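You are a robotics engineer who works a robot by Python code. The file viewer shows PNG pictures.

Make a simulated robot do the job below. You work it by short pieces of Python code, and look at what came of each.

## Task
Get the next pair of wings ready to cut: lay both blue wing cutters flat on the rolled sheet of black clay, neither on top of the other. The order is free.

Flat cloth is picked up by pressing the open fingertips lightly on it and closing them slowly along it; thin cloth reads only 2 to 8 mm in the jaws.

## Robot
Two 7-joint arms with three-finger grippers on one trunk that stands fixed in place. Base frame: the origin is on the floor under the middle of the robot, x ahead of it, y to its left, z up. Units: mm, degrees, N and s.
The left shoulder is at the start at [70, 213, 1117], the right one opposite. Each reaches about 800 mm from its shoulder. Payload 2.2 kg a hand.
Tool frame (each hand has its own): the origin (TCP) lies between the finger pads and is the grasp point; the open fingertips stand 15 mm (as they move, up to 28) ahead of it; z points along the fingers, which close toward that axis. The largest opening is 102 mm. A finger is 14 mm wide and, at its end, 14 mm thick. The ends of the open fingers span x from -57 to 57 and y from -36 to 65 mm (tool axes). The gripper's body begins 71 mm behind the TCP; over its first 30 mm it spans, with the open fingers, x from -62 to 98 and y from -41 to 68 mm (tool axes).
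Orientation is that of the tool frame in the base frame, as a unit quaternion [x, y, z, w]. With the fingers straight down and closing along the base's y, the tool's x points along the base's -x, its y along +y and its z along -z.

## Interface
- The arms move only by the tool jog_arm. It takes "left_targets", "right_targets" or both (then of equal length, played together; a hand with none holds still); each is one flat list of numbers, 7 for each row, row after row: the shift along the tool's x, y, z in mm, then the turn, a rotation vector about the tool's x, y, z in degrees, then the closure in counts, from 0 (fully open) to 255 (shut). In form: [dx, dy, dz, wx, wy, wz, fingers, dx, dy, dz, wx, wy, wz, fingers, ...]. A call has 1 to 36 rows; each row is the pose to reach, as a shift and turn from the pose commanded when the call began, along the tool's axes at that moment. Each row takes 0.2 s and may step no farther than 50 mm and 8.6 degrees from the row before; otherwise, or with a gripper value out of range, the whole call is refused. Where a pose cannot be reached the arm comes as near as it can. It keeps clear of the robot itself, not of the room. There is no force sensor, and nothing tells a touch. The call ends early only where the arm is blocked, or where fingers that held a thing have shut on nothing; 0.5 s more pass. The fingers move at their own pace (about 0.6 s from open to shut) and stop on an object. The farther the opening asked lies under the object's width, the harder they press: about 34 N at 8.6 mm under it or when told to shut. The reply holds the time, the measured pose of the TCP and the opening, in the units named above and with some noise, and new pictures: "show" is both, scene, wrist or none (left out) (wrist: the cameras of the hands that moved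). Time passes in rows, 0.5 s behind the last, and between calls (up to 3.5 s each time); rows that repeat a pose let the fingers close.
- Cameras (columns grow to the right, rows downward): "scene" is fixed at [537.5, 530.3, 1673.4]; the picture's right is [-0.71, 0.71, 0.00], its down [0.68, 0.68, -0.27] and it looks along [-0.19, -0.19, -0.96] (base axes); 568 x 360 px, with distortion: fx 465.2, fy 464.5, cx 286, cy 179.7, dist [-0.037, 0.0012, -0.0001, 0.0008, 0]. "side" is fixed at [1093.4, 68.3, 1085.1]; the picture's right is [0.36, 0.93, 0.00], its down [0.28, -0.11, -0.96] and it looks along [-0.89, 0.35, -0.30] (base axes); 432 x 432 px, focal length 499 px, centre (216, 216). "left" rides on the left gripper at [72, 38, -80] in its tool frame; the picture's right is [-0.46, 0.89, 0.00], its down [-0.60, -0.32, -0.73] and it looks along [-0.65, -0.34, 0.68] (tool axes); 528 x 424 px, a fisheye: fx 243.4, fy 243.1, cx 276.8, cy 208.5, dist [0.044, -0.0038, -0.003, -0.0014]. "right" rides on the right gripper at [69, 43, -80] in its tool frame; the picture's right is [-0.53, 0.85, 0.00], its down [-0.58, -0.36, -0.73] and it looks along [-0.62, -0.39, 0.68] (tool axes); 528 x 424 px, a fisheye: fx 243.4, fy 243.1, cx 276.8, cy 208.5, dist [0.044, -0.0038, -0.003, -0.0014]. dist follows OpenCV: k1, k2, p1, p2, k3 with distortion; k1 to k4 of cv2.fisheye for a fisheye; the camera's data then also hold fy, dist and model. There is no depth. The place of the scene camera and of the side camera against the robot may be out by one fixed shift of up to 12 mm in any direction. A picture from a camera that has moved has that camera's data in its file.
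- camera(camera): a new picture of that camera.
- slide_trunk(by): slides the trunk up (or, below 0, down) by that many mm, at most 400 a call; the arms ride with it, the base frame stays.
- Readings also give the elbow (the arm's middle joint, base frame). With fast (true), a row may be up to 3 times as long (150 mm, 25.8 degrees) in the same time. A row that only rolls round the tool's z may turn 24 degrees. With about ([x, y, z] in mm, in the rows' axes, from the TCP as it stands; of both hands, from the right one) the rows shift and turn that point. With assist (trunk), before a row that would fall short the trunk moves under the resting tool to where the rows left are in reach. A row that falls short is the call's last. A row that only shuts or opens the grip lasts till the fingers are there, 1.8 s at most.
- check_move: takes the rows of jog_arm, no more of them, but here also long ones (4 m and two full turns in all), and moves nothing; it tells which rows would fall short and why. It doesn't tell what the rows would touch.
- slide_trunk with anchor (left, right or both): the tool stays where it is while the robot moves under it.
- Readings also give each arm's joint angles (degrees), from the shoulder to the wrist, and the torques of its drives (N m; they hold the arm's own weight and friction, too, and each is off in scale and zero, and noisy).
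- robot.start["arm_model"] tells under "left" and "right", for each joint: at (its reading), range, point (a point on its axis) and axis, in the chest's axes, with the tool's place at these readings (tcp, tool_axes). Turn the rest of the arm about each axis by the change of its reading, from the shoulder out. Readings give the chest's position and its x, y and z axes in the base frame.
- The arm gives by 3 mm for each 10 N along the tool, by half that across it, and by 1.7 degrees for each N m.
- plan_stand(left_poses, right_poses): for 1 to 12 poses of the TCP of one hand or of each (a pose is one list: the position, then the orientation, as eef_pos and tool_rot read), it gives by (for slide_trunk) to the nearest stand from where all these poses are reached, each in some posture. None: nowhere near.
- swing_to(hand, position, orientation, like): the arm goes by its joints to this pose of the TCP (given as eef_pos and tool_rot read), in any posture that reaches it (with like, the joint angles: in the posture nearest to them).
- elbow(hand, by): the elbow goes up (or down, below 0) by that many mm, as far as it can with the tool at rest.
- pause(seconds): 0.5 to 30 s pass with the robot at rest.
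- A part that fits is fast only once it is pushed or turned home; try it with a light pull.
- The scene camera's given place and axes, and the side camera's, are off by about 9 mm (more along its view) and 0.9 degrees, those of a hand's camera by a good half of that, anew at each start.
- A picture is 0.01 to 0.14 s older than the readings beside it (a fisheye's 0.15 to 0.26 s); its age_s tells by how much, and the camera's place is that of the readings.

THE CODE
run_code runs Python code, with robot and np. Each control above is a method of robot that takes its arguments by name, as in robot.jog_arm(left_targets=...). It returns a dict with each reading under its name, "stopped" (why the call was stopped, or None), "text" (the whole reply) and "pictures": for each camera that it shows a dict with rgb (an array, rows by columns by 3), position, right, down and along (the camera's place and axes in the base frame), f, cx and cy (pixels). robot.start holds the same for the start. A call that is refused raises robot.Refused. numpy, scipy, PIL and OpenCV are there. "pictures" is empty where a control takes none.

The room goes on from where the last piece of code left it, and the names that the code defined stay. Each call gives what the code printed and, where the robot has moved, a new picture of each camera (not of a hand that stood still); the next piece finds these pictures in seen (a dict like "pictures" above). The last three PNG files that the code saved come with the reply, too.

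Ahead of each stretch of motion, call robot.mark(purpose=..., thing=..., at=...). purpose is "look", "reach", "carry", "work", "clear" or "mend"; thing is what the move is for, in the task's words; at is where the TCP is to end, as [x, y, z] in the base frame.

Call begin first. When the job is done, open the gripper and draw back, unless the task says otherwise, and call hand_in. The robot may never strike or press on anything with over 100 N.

Request:
begin()

```text
The code runs in /workdir/runs/start0.
clock: 0.0
left_eef_pos: [268.7, 418.4, 987.9]
left_tool_rot: [0.0, 1.0, -0.001, 0.0]
left_grip_width: 99.9
left_joint angles: [34.0, 125.0, -35.4, 130.2, 114.8, -75.0, 16.5]
left_joint torques: [2.33, 8.18, 5.75, -2.86, -0.05, -0.03, -0.04]
left_elbow: [-1.3, 469.7, 1264.2]
right_eef_pos: [476.0, 91.3, 1061.4]
right_tool_rot: [0.001, 1.0, 0.0, 0.0]
right_grip_width: 99.8
right_joint angles: [104.5, -6.8, -78.6, 60.2, -81.9, 105.3, -110.3]
right_joint torques: [16.41, 3.31, 5.03, -1.11, 0.06, -0.02, -0.05]
right_elbow: [355.3, -153.8, 1195.6]
trunk travel left (down, up): [-655.0, 285.0]
chest position: [-0.2, -0.3, 1117.9]
chest axes: [[1.0, 0.0, 0.0], [0.0, 1.0, 0.0], [0.0, 0.0, 1.0]]
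at 0 s; pictures: scene, right, left, side
```

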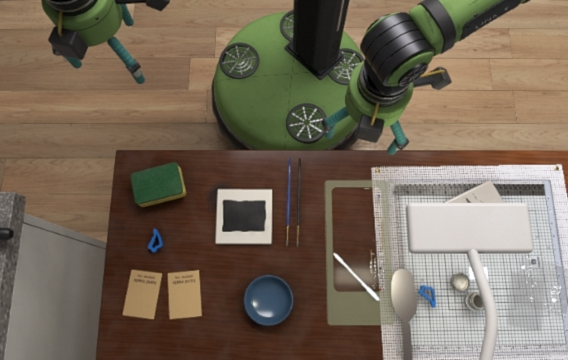

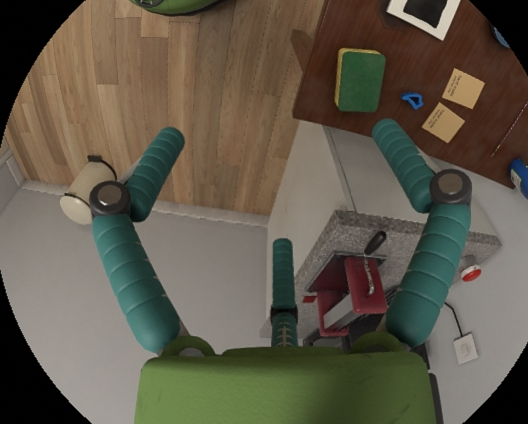

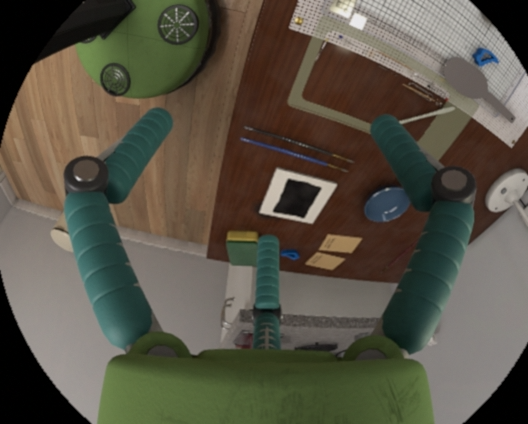

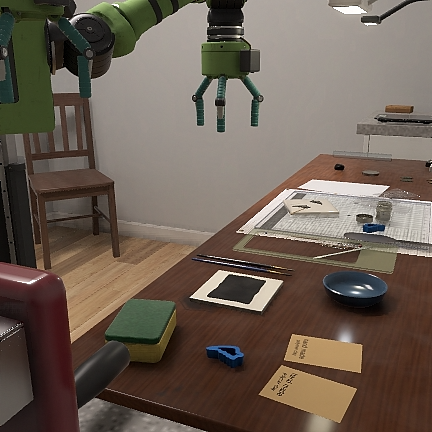

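```python
from PIL import Image
import cv2
S=robot.start
print(S.keys())
print(S['arm_model'])
for k,p in S['pictures'].items():
    print(k,{a:(b if a!='rgb' else b.shape) for a,b in p.items()})
def up(p,name,box=None,s=3):
    im=Image.fromarray(p['rgb'])
    if box: im=im.crop(box)
    im=im.resize((im.width*s,im.height*s),Image.BICUBIC); im.save(name)
up(S['pictures']['scene'],'a.png',None,3)
up(S['pictures']['side'],'b.png',None,3)
up(S['pictures']['left'],'c.png',None,3)
```

```text
dict_keys(['stopped', 'text', 'clock', 'left_eef_pos', 'left_tool_rot', 'left_grip_width', 'left_joint angles', 'left_joint torques', 'left_elbow', 'right_eef_pos', 'right_tool_rot', 'right_grip_width', 'right_joint angles', 'right_joint torques', 'right_elbow', 'trunk travel left (down, up)', 'chest position', 'chest axes', 'pictures', 'arm_model'])
{'left': {'at': [34.02, 125.03, -35.36, 130.18, 114.75, -75.02, 16.51], 'range': [[-66.0, 170.0], [-23.0, 147.0], [-147.0, 147.0], [2.0, 144.0], [-164.0, 164.0], [-115.0, 115.0], [-172.0, 172.0]], 'point': [[70.0, 146.2, 0.0], [70.0, 213.3, 0.0], [41.0, 287.4, 43.0], [0.2, 469.8, 145.3], [93.1, 469.5, 133.9], [268.5, 417.5, 85.0], [268.5, 417.5, 30.0]], 'axis': [[0.0, -1.0, 0.0], [0.8289, 0.0, 0.5594], [0.3211, -0.8189, -0.4758], [-0.1061, 0.4681, -0.8773], [-0.9262, 0.2745, 0.2585], [-0.2841, -0.9588, 0.0001], [0.0001, 0.0001, 1.0]], 'slides': [False, False, False, False, False, False, False], 'tcp': [268.4, 417.5, -128.5], 'tool_axes': [[-1.0, 0.0, 0.0001], [0.0, 1.0, -0.0001], [-0.0001, -0.0001, -1.0]]}, 'right': {'at': [104.54, -6.82, -78.62, 60.22, -81.94, 105.27, -110.35], 'range': [[-66.0, 170.0], [-23.0, 147.0], [-147.0, 147.0], [2.0, 144.0], [-164.0, 164.0], [-115.0, 115.0], [-172.0, 172.0]], 'point': [[70.0, -146.2, 0.0], [70.0,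 -213.3, 0.0], [157.0, -202.5, 22.6], [355.2, -149.5, 79.8], [411.5, -79.9, 107.3], [475.2, 91.2, 157.3], [475.3, 91.3, 102.3]], 'axis': [[0.0, -1.0, 0.0], [0.2511, 0.0, -0.968], [0.9611, 0.1188, 0.2493], [-0.2234, -0.1959, 0.9548], [0.3365, 0.9039, 0.2642], [-0.9371, 0.3491, -0.0009], [0.0011, 0.0005, -1.0]], 'slides': [False, False, False, False, False, False, False], 'tcp': [475.4, 91.3, -56.2], 'tool_axes': [[-1.0, 0.0016, -0.0011], [0.0016, 1.0, 0.0005], [0.0011, 0.0005, -1.0]]}}
scene {'position': array([ 537.5,  530.3, 1673.4]), 'right': array([-0.7063,  0.7079,  0.    ]), 'down': array([ 0.6819,  0.6803, -0.2687]), 'along': array([-0.1902, -0.1898, -0.9632]), 'f': 465.2, 'cx': 286.0, 'cy': 179.7, 'fy': 464.5, 'dist': array([-0.037 ,  0.0012, -0.0001,  0.0008,  0.    ]), 'model': 'radial', 'age_s': 0.045, 'rgb': (360, 568, 3)}
right {'position': array([ 405.7,  135. , 1141.9]), 'right': array([ 5.353e-01,  8.447e-01, -3.000e-04]), 'down': array([ 0.576 , -0.3648,  0.7315]), 'along': array([ 0.6178, -0.3918, -0.6818]), 'f': 243.4, 'cx': 276.8, 'cy': 208.5, 'fy': 243.1, 'dist': array([ 0.044 , -0.0038, -0.003 , -0.0014]), 'model': 'fisheye', 'age_s': 0.195, 'rgb': (424, 528, 3)}
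left {'position': array([ 195.8,  455.4, 1068.4]), 'right': array([0.4649, 0.8853, 0.001 ]), 'down': array([ 0.6039, -0.3179,  0.7309]), 'along': array([ 0.6474, -0.3392, -0.6825]), 'f': 243.4, 'cx': 276.8, 'cy': 208.5, 'fy': 243.1, 'dist': array([ 0.044 , -0.0038, -0.003 , -0.0014]), 'model': 'fisheye', 'age_s': 0.193, 'rgb': (424, 528, 3)}
side {'position': array([1093.4,   68.3, 1085.1]), 'right': array([0.3649, 0.9311, 0.    ]), 'down': array([ 0.2752, -0.1078, -0.9553]), 'along': array([-0.8895,  0.3486, -0.2955]), 'f': 498.6, 'cx': 216.0, 'cy': 216.0, 'age_s': 0.042, 'rgb': (432, 432, 3)}
at 0 s; pictures: a.png, b.png, c.png
```

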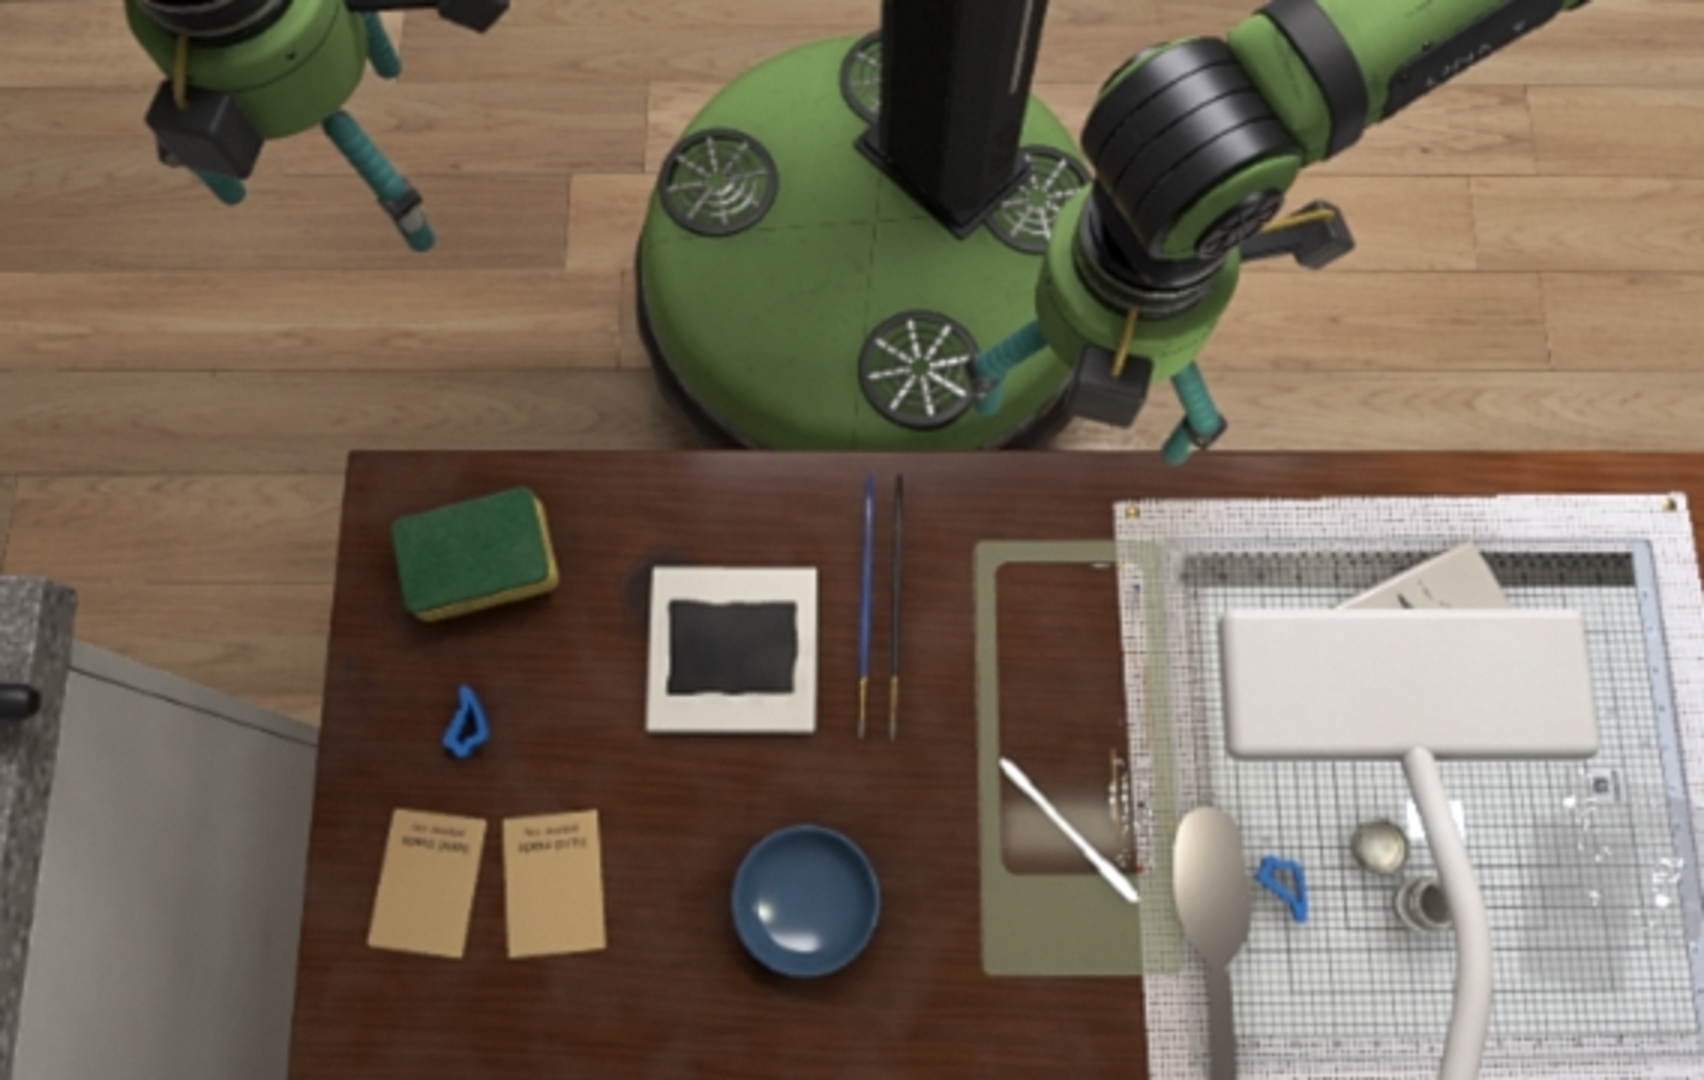

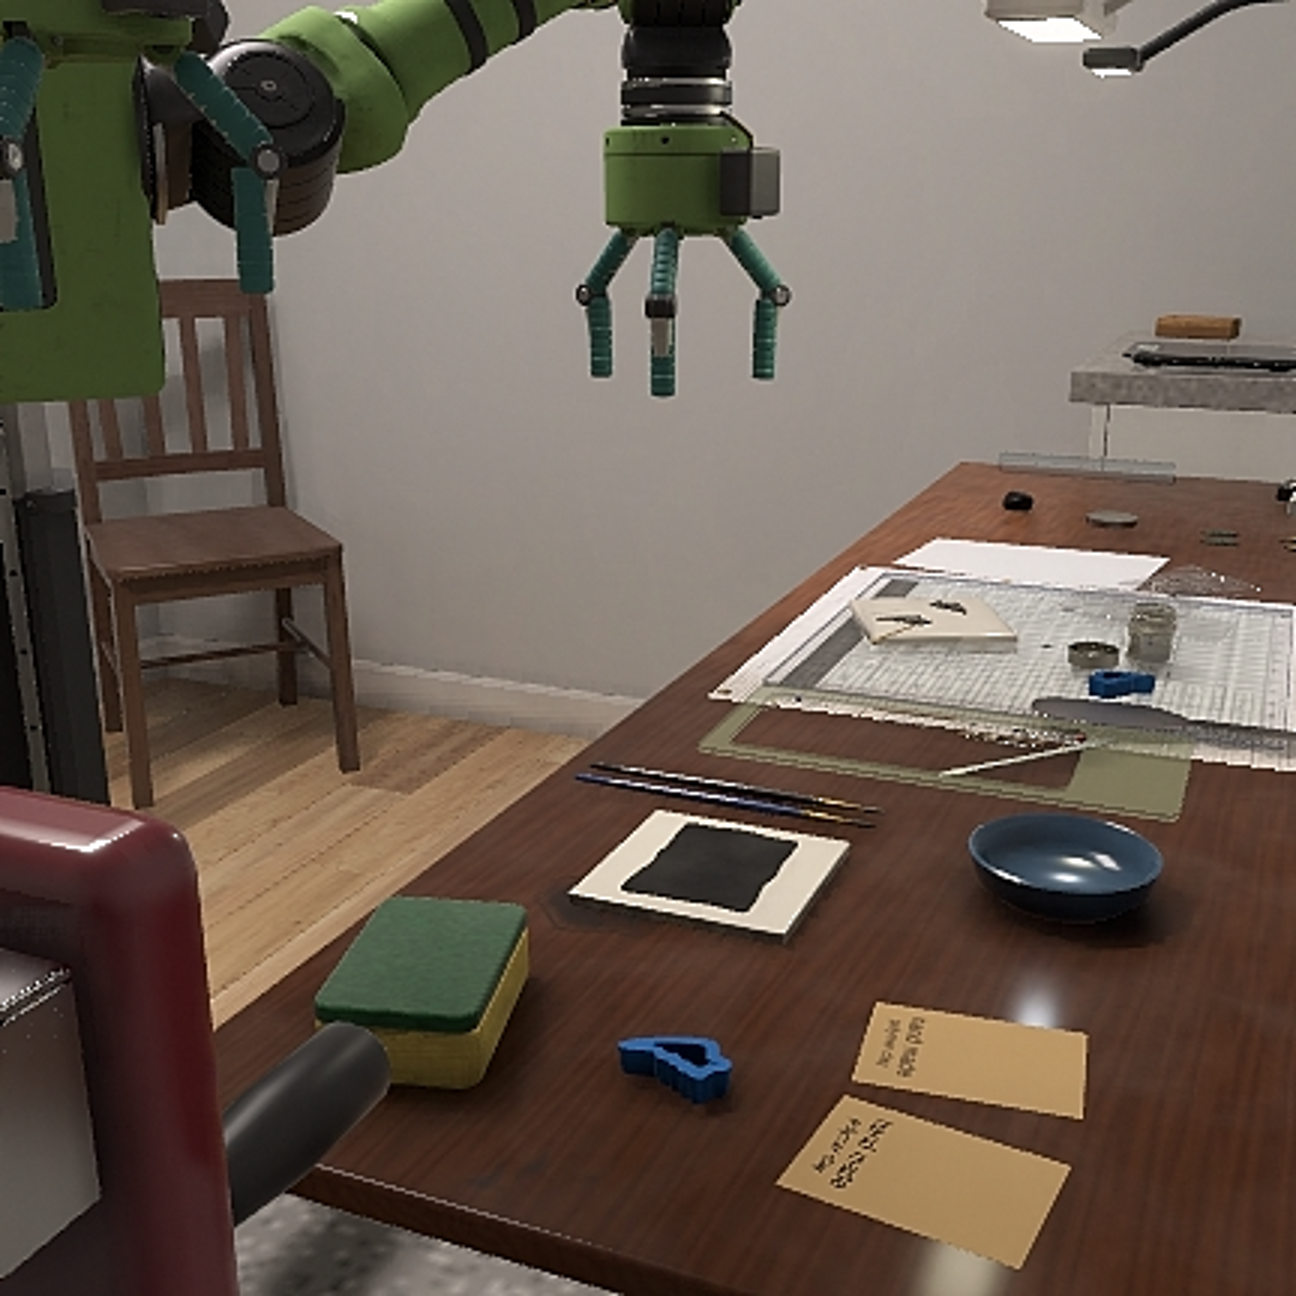

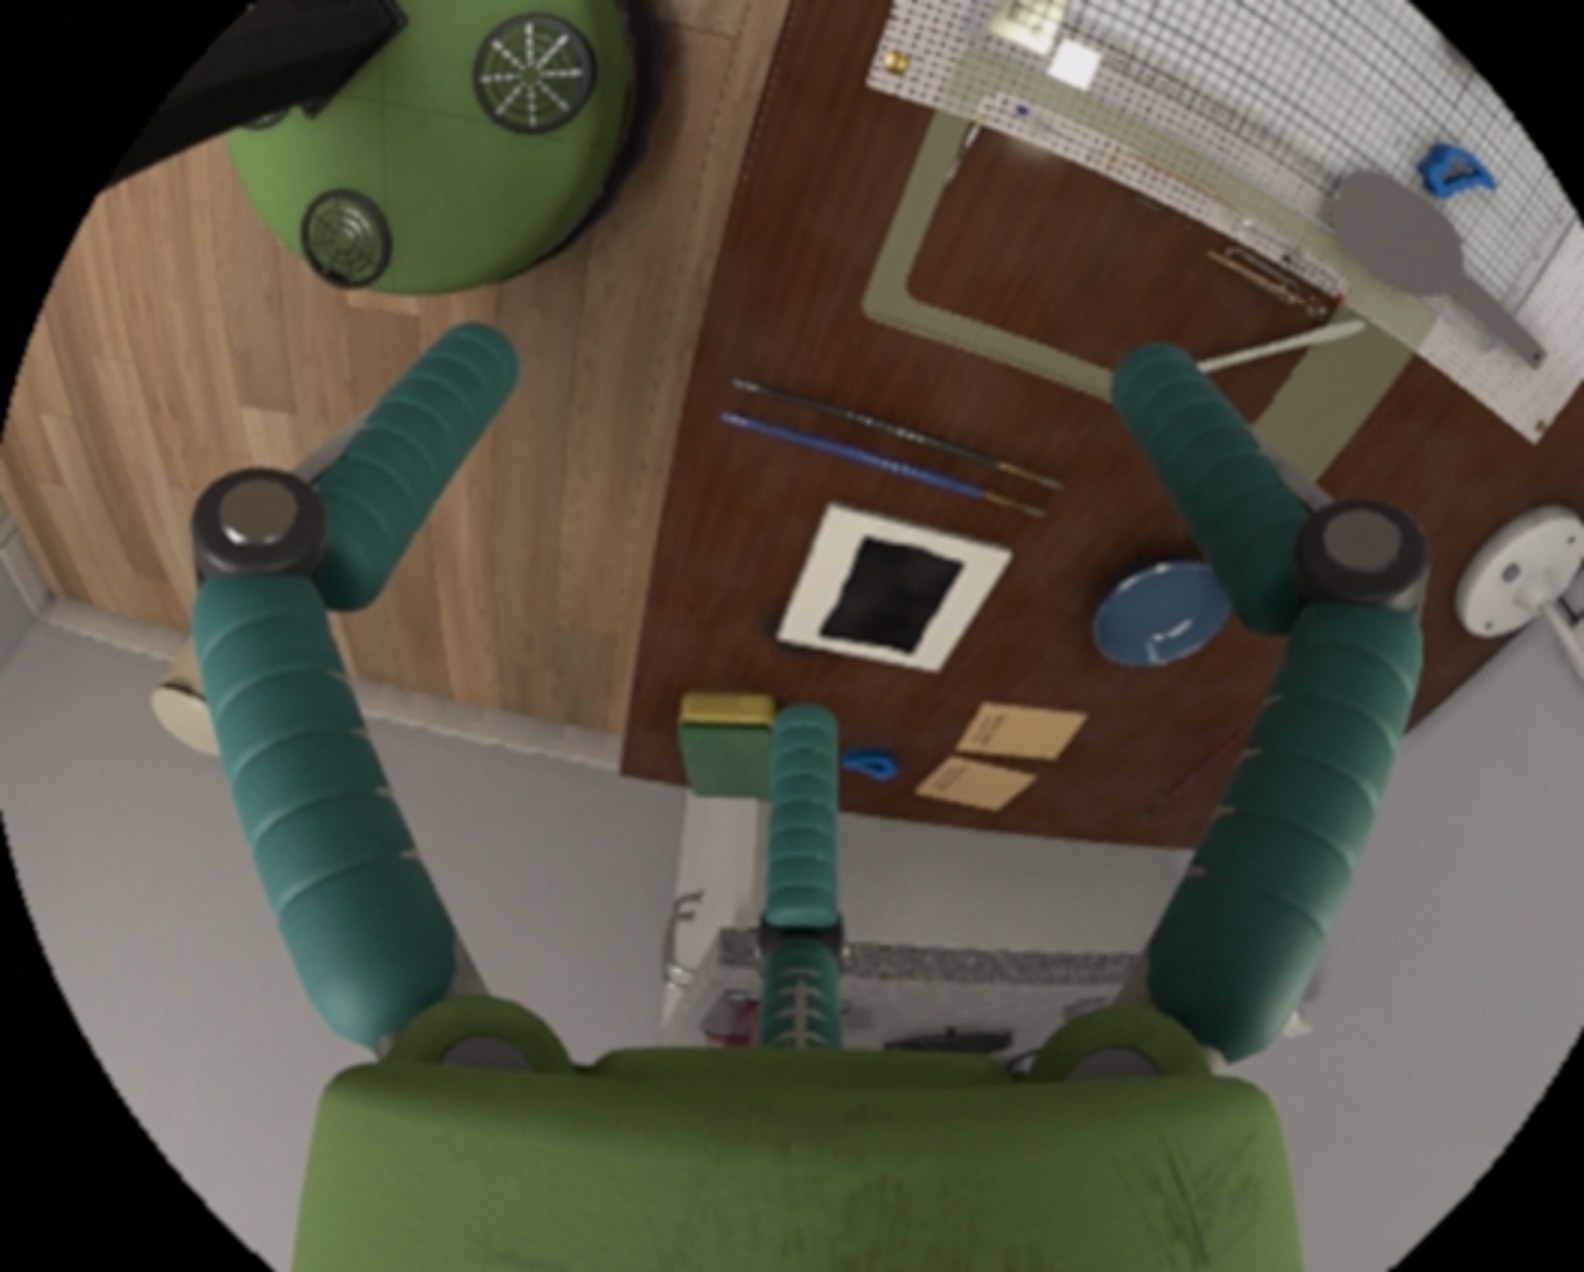

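```python
from scipy.spatial.transform import Rotation as Rot
from scipy.optimize import least_squares
from PIL import ImageDraw
def Rc(p): 
    M=np.array([p['right'],p['down'],p['along']],float)
    u,s,vt=np.linalg.svd(M); return u@vt
def Kof(p): return np.array([[p['f'],0,p['cx']],[0,p.get('fy',p['f']),p['cy']],[0,0,1.]])
def proj(p,X):
    X=np.atleast_2d(np.array(X,float)); c=(X-p['position'])@Rc(p).T
    m=p.get('model')
    if m=='fisheye':
        r=np.hypot(c[:,0],c[:,1]); th=np.arctan2(r,c[:,2]); k=p['dist']
        td=th*(1+k[0]*th**2+k[1]*th**4+k[2]*th**6+k[3]*th**8)
        xy=c[:,:2]*(td/np.maximum(r,1e-9))[:,None]
    else:
        xy=c[:,:2]/c[:,2:]
        if m=='radial':
            k1,k2,p1,p2,k3=p['dist']; x,y=xy.T; r2=x*x+y*y; g=1+k1*r2+k2*r2**2+k3*r2**3
            xy=np.c_[x*g+2*p1*x*y+p2*(r2+2*x*x), y*g+p1*(r2+2*y*y)+2*p2*x*y]
    return xy*[p['f'],p.get('fy',p['f'])]+[p['cx'],p['cy']]
def ray(p,uv):
    uv=np.atleast_2d(np.array(uv,float)); m=p.get('model')
    xy=(uv-[p['cx'],p['cy']])/[p['f'],p.get('fy',p['f'])]
    if m=='fisheye':
        td=np.hypot(*xy.T); th=td.copy(); k=p['dist']
        for i in range(30): th=td/(1+k[0]*th**2+k[1]*th**4+k[2]*th**6+k[3]*th**8)
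        d=np.c_[xy/np.maximum(td,1e-9)[:,None]*np.sin(th)[:,None],np.cos(th)]
    else:
        if m=='radial': xy=cv2.undistortPoints(uv.reshape(-1,1,2),Kof(p),np.array(p['dist'])).reshape(-1,2)
        d=np.c_[xy,np.ones(len(xy))]
    d=d@Rc(p); return d/np.linalg.norm(d,axis=1)[:,None]
def onz(p,uv,z):
    d=ray(p,uv); return p['position']+d*((z-p['position'][2])/d[:,2])[:,None]
def tri(obs):
    A=np.zeros((3,3));b=np.zeros(3)
    for p,uv in obs:
        d=ray(p,uv)[0];M=np.eye(3)-np.outer(d,d);A+=M;b+=M@p['position']
    X=np.linalg.solve(A,b); return X,[np.round(proj(p,X)[0]-uv,1) for p,uv in obs]
def crop(p,c,half,s,name=None,step=10):
    x0,y0=int(c[0]-half),int(c[1]-half)
    rgb=p['rgb'] if isinstance(p,dict) else p
    im=Image.fromarray(np.clip(rgb,0,255).astype(np.uint8)).crop((x0,y0,x0+2*half,y0+2*half)).resize((2*half*s,2*half*s),Image.BICUBIC)
    d=ImageDraw.Draw(im)
    for v in range(-(-x0//step)*step,x0+2*half,step):
        X=(v-x0+.5)*s; d.line([X,0,X,8],fill=(255,255,0)); d.text((X+2,8),str(v),fill=(255,255,0))
    for v in range(-(-y0//step)*step,y0+2*half,step):
        X=(v-y0+.5)*s; d.line([0,X,8,X],fill=(255,255,0)); d.text((10,X-5),str(v),fill=(255,255,0))
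    if name: im.save(name)
    return im
def sheet(ims,name,cols=2):
    w=max(i.width for i in ims);h=max(i.height for i in ims)
    o=Image.new('RGB',(w*cols,h*(-(-len(ims)//cols))))
    for k,i in enumerate(ims): o.paste(i,(w*(k%cols),h*(k//cols)))
    o.save(name)
def avg(cam,n=6):
    ps=[robot.camera(camera=cam)['pictures'][cam] for i in range(n)]
    p=dict(ps[-1]); p['rgb']=np.mean([q['rgb'] for q in ps],0).round().astype(np.uint8)
    for k in ['position','right','down','along']: p[k]=np.mean([q[k] for q in ps],0)
    return p
P0={c:avg(c,5) for c in ['scene','side','left','right']}
sheet([crop(P0['scene'],(244,216),50,7),crop(P0['side'],(236,291),50,7),crop(P0['left'],(298,196),50,7),crop(P0['right'],(425,50),50,7)],'a.png')
sheet([crop(P0['scene'],(155,240),25,14),crop(P0['side'],(225,356),25,14),crop(P0['left'],(290,254),25,14),crop(P0['right'],(413,100),25,14)],'b.png')
sheet([crop(P0['scene'],(428,296),25,14),crop(P0['side'],(374,228),25,14),crop(P0['left'],(485,57),25,14)],'c.png')
```

```text
at 0 s; pictures: a.png, b.png, c.png
```

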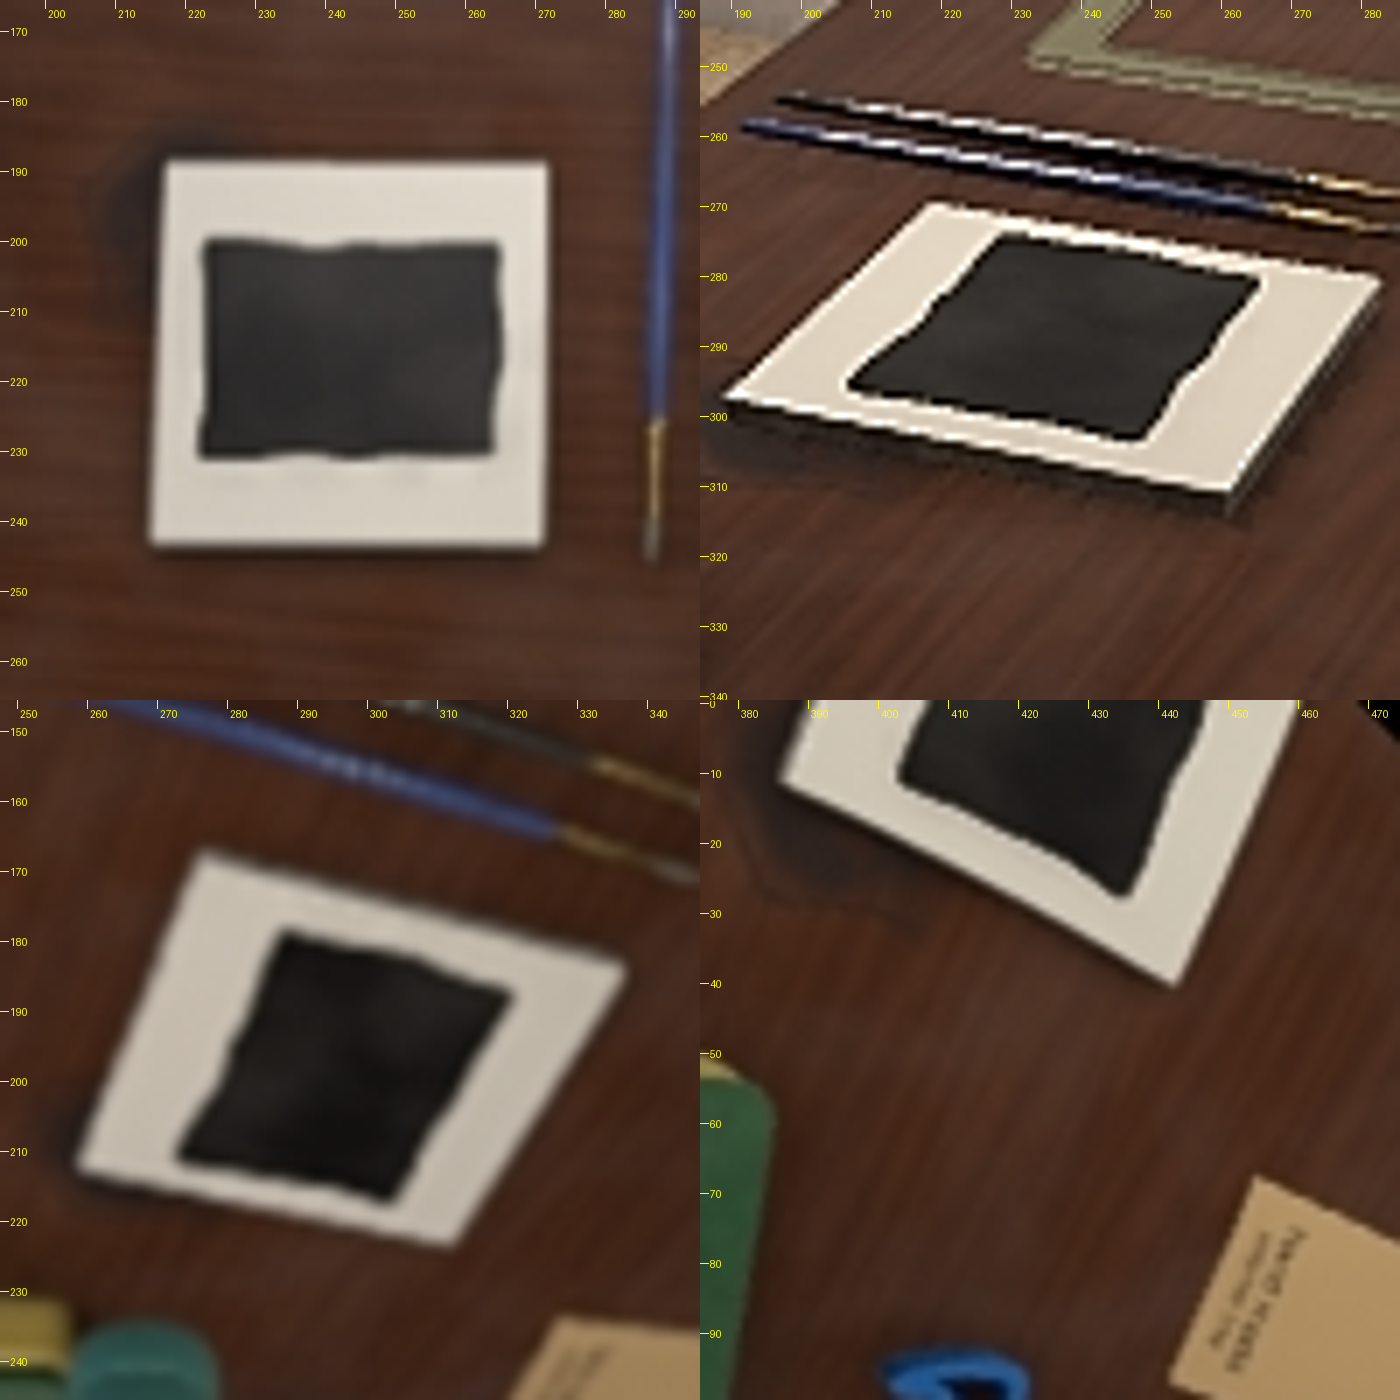

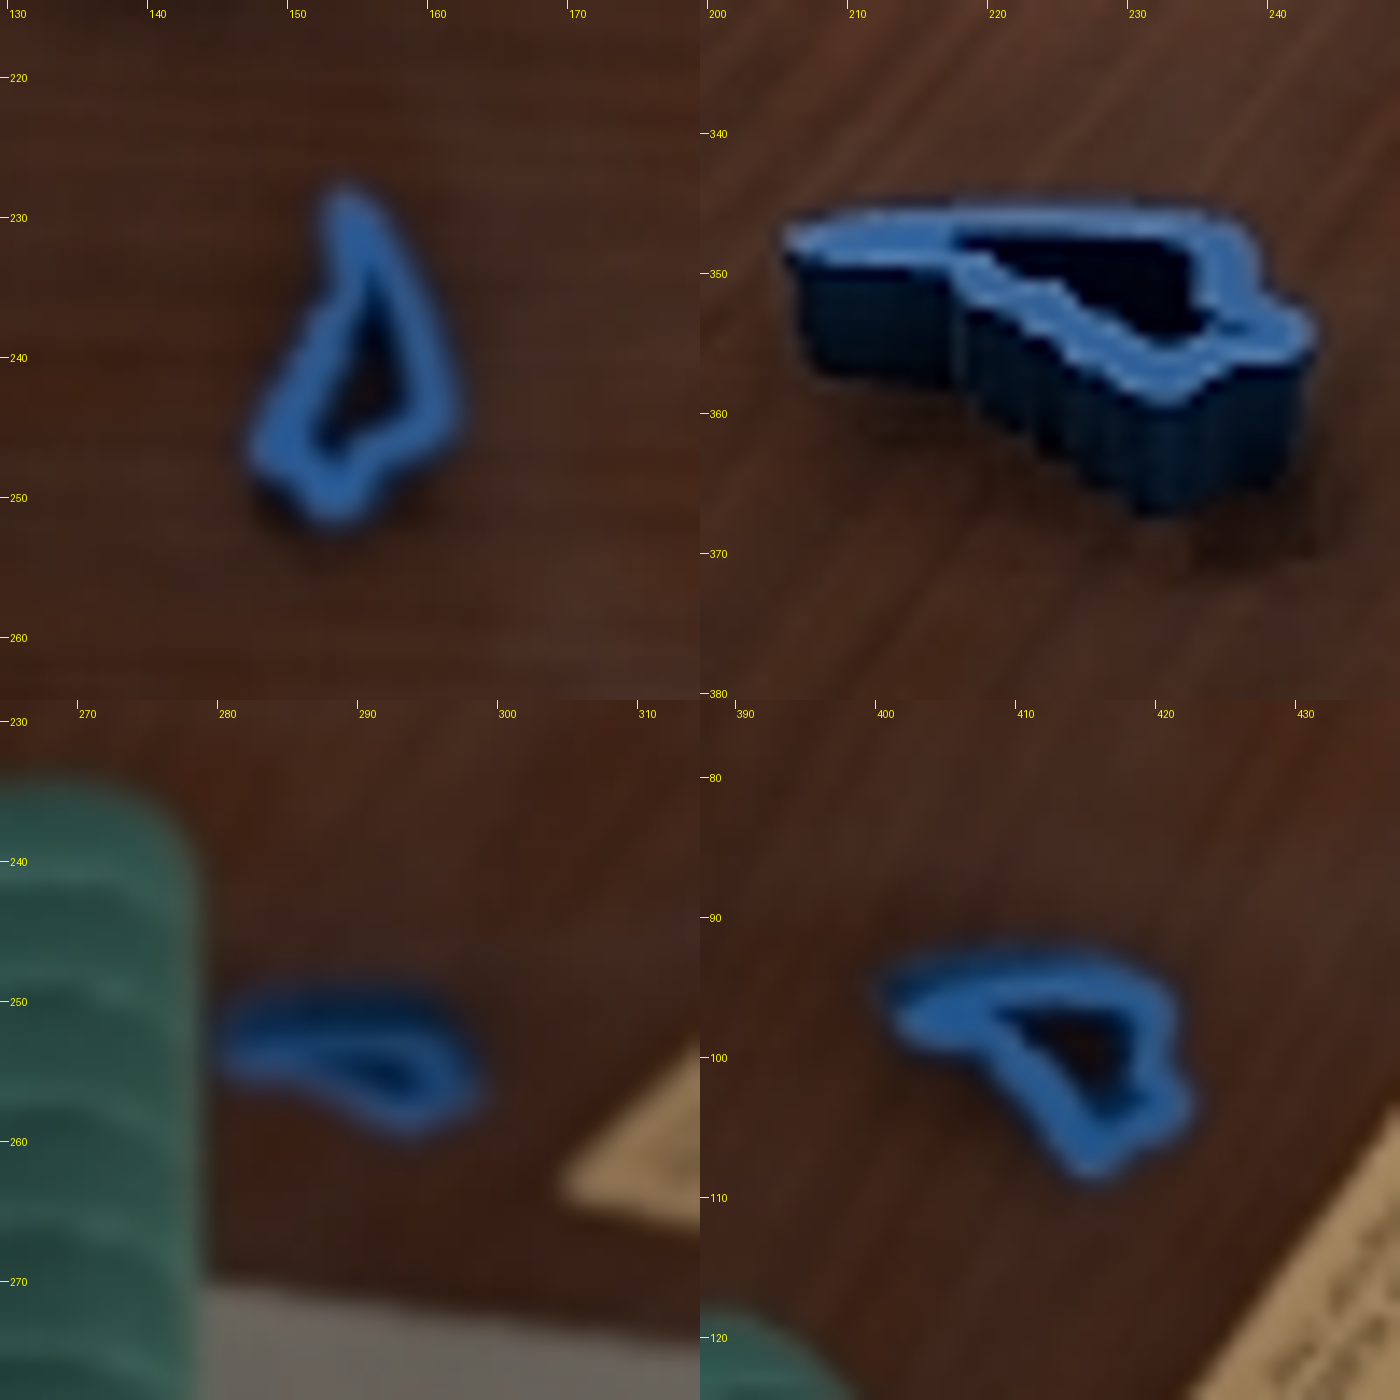

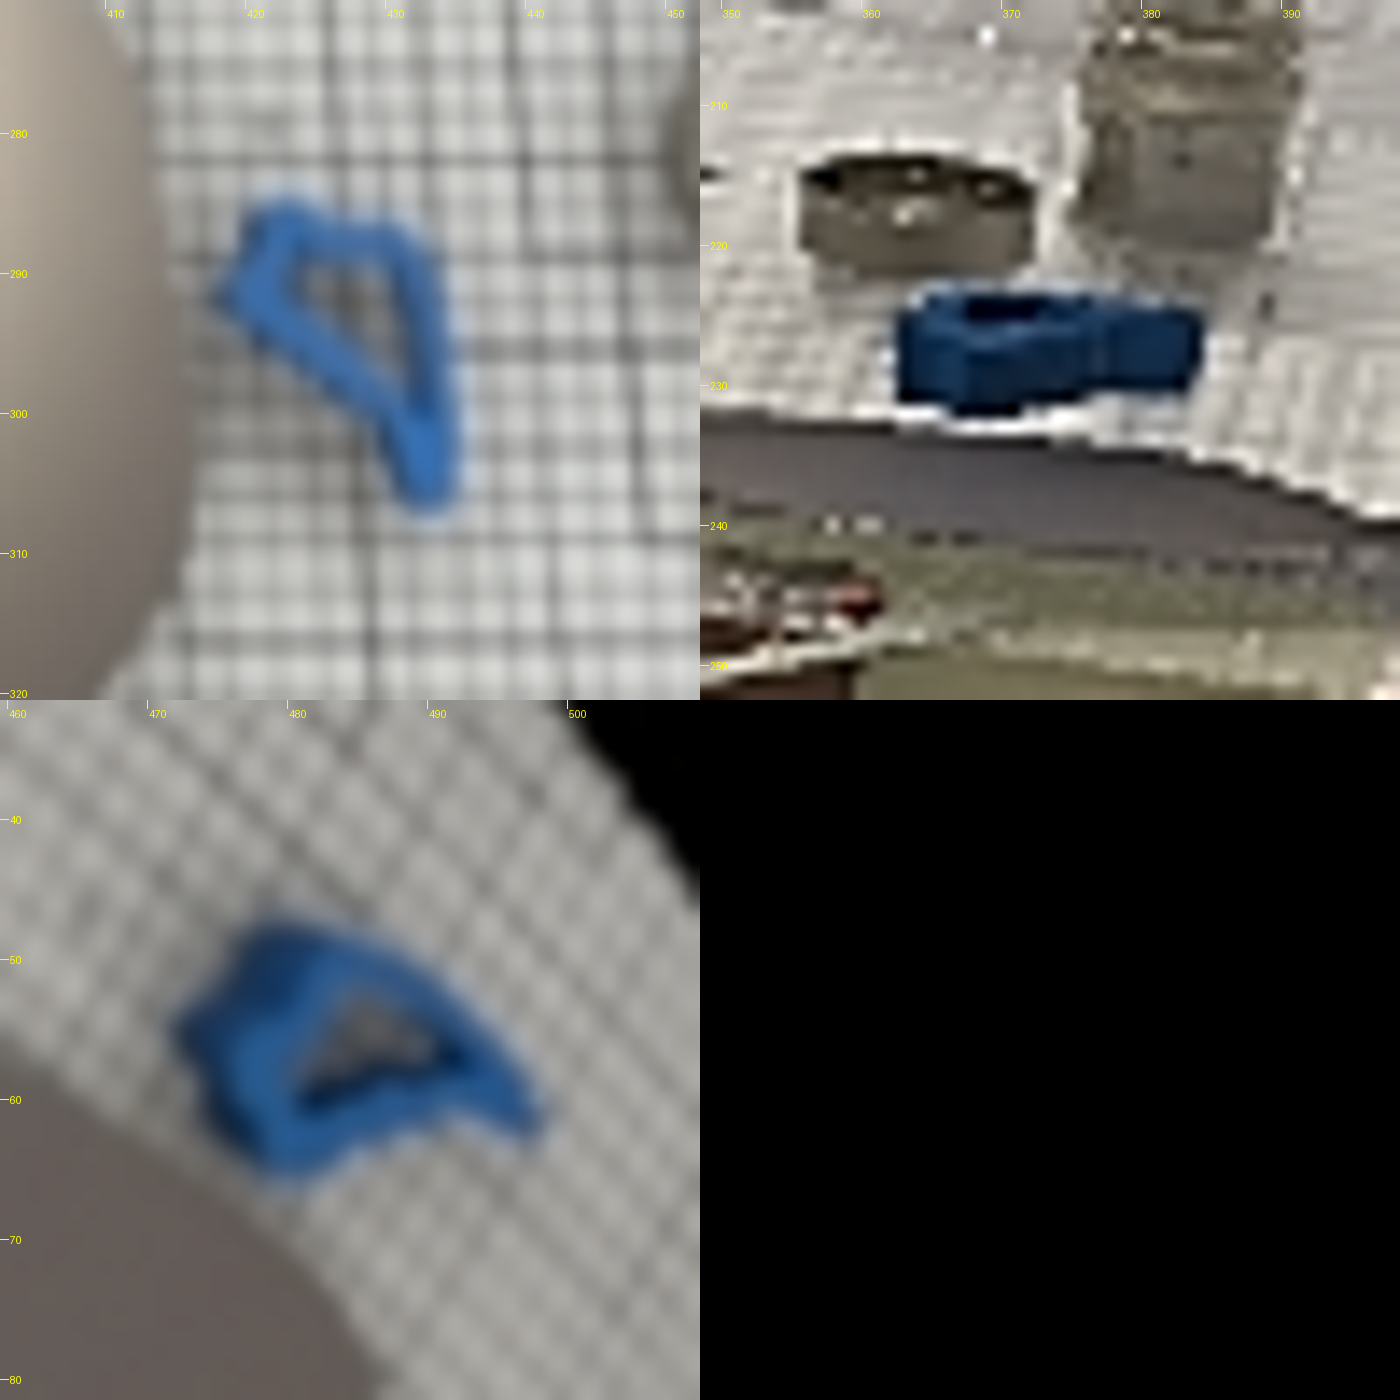

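```python
sheet([crop(P0['scene'],(162,294),50,7),crop(P0['side'],(311,378),58,6),crop(P0['left'],(335,252),50,7),crop(P0['right'],(455,105),50,7)],'a.png')
sheet([crop(P0['scene'],(365,120),50,7),crop(P0['side'],(226,90),50,7),crop(P0['scene'],(105,50),50,7),crop(P0['side'],(50,60),50,7)],'b.png')
up(P0['right'],'c.png',None,3)
```

```text
at 0 s; pictures: a.png, b.png, c.png
```

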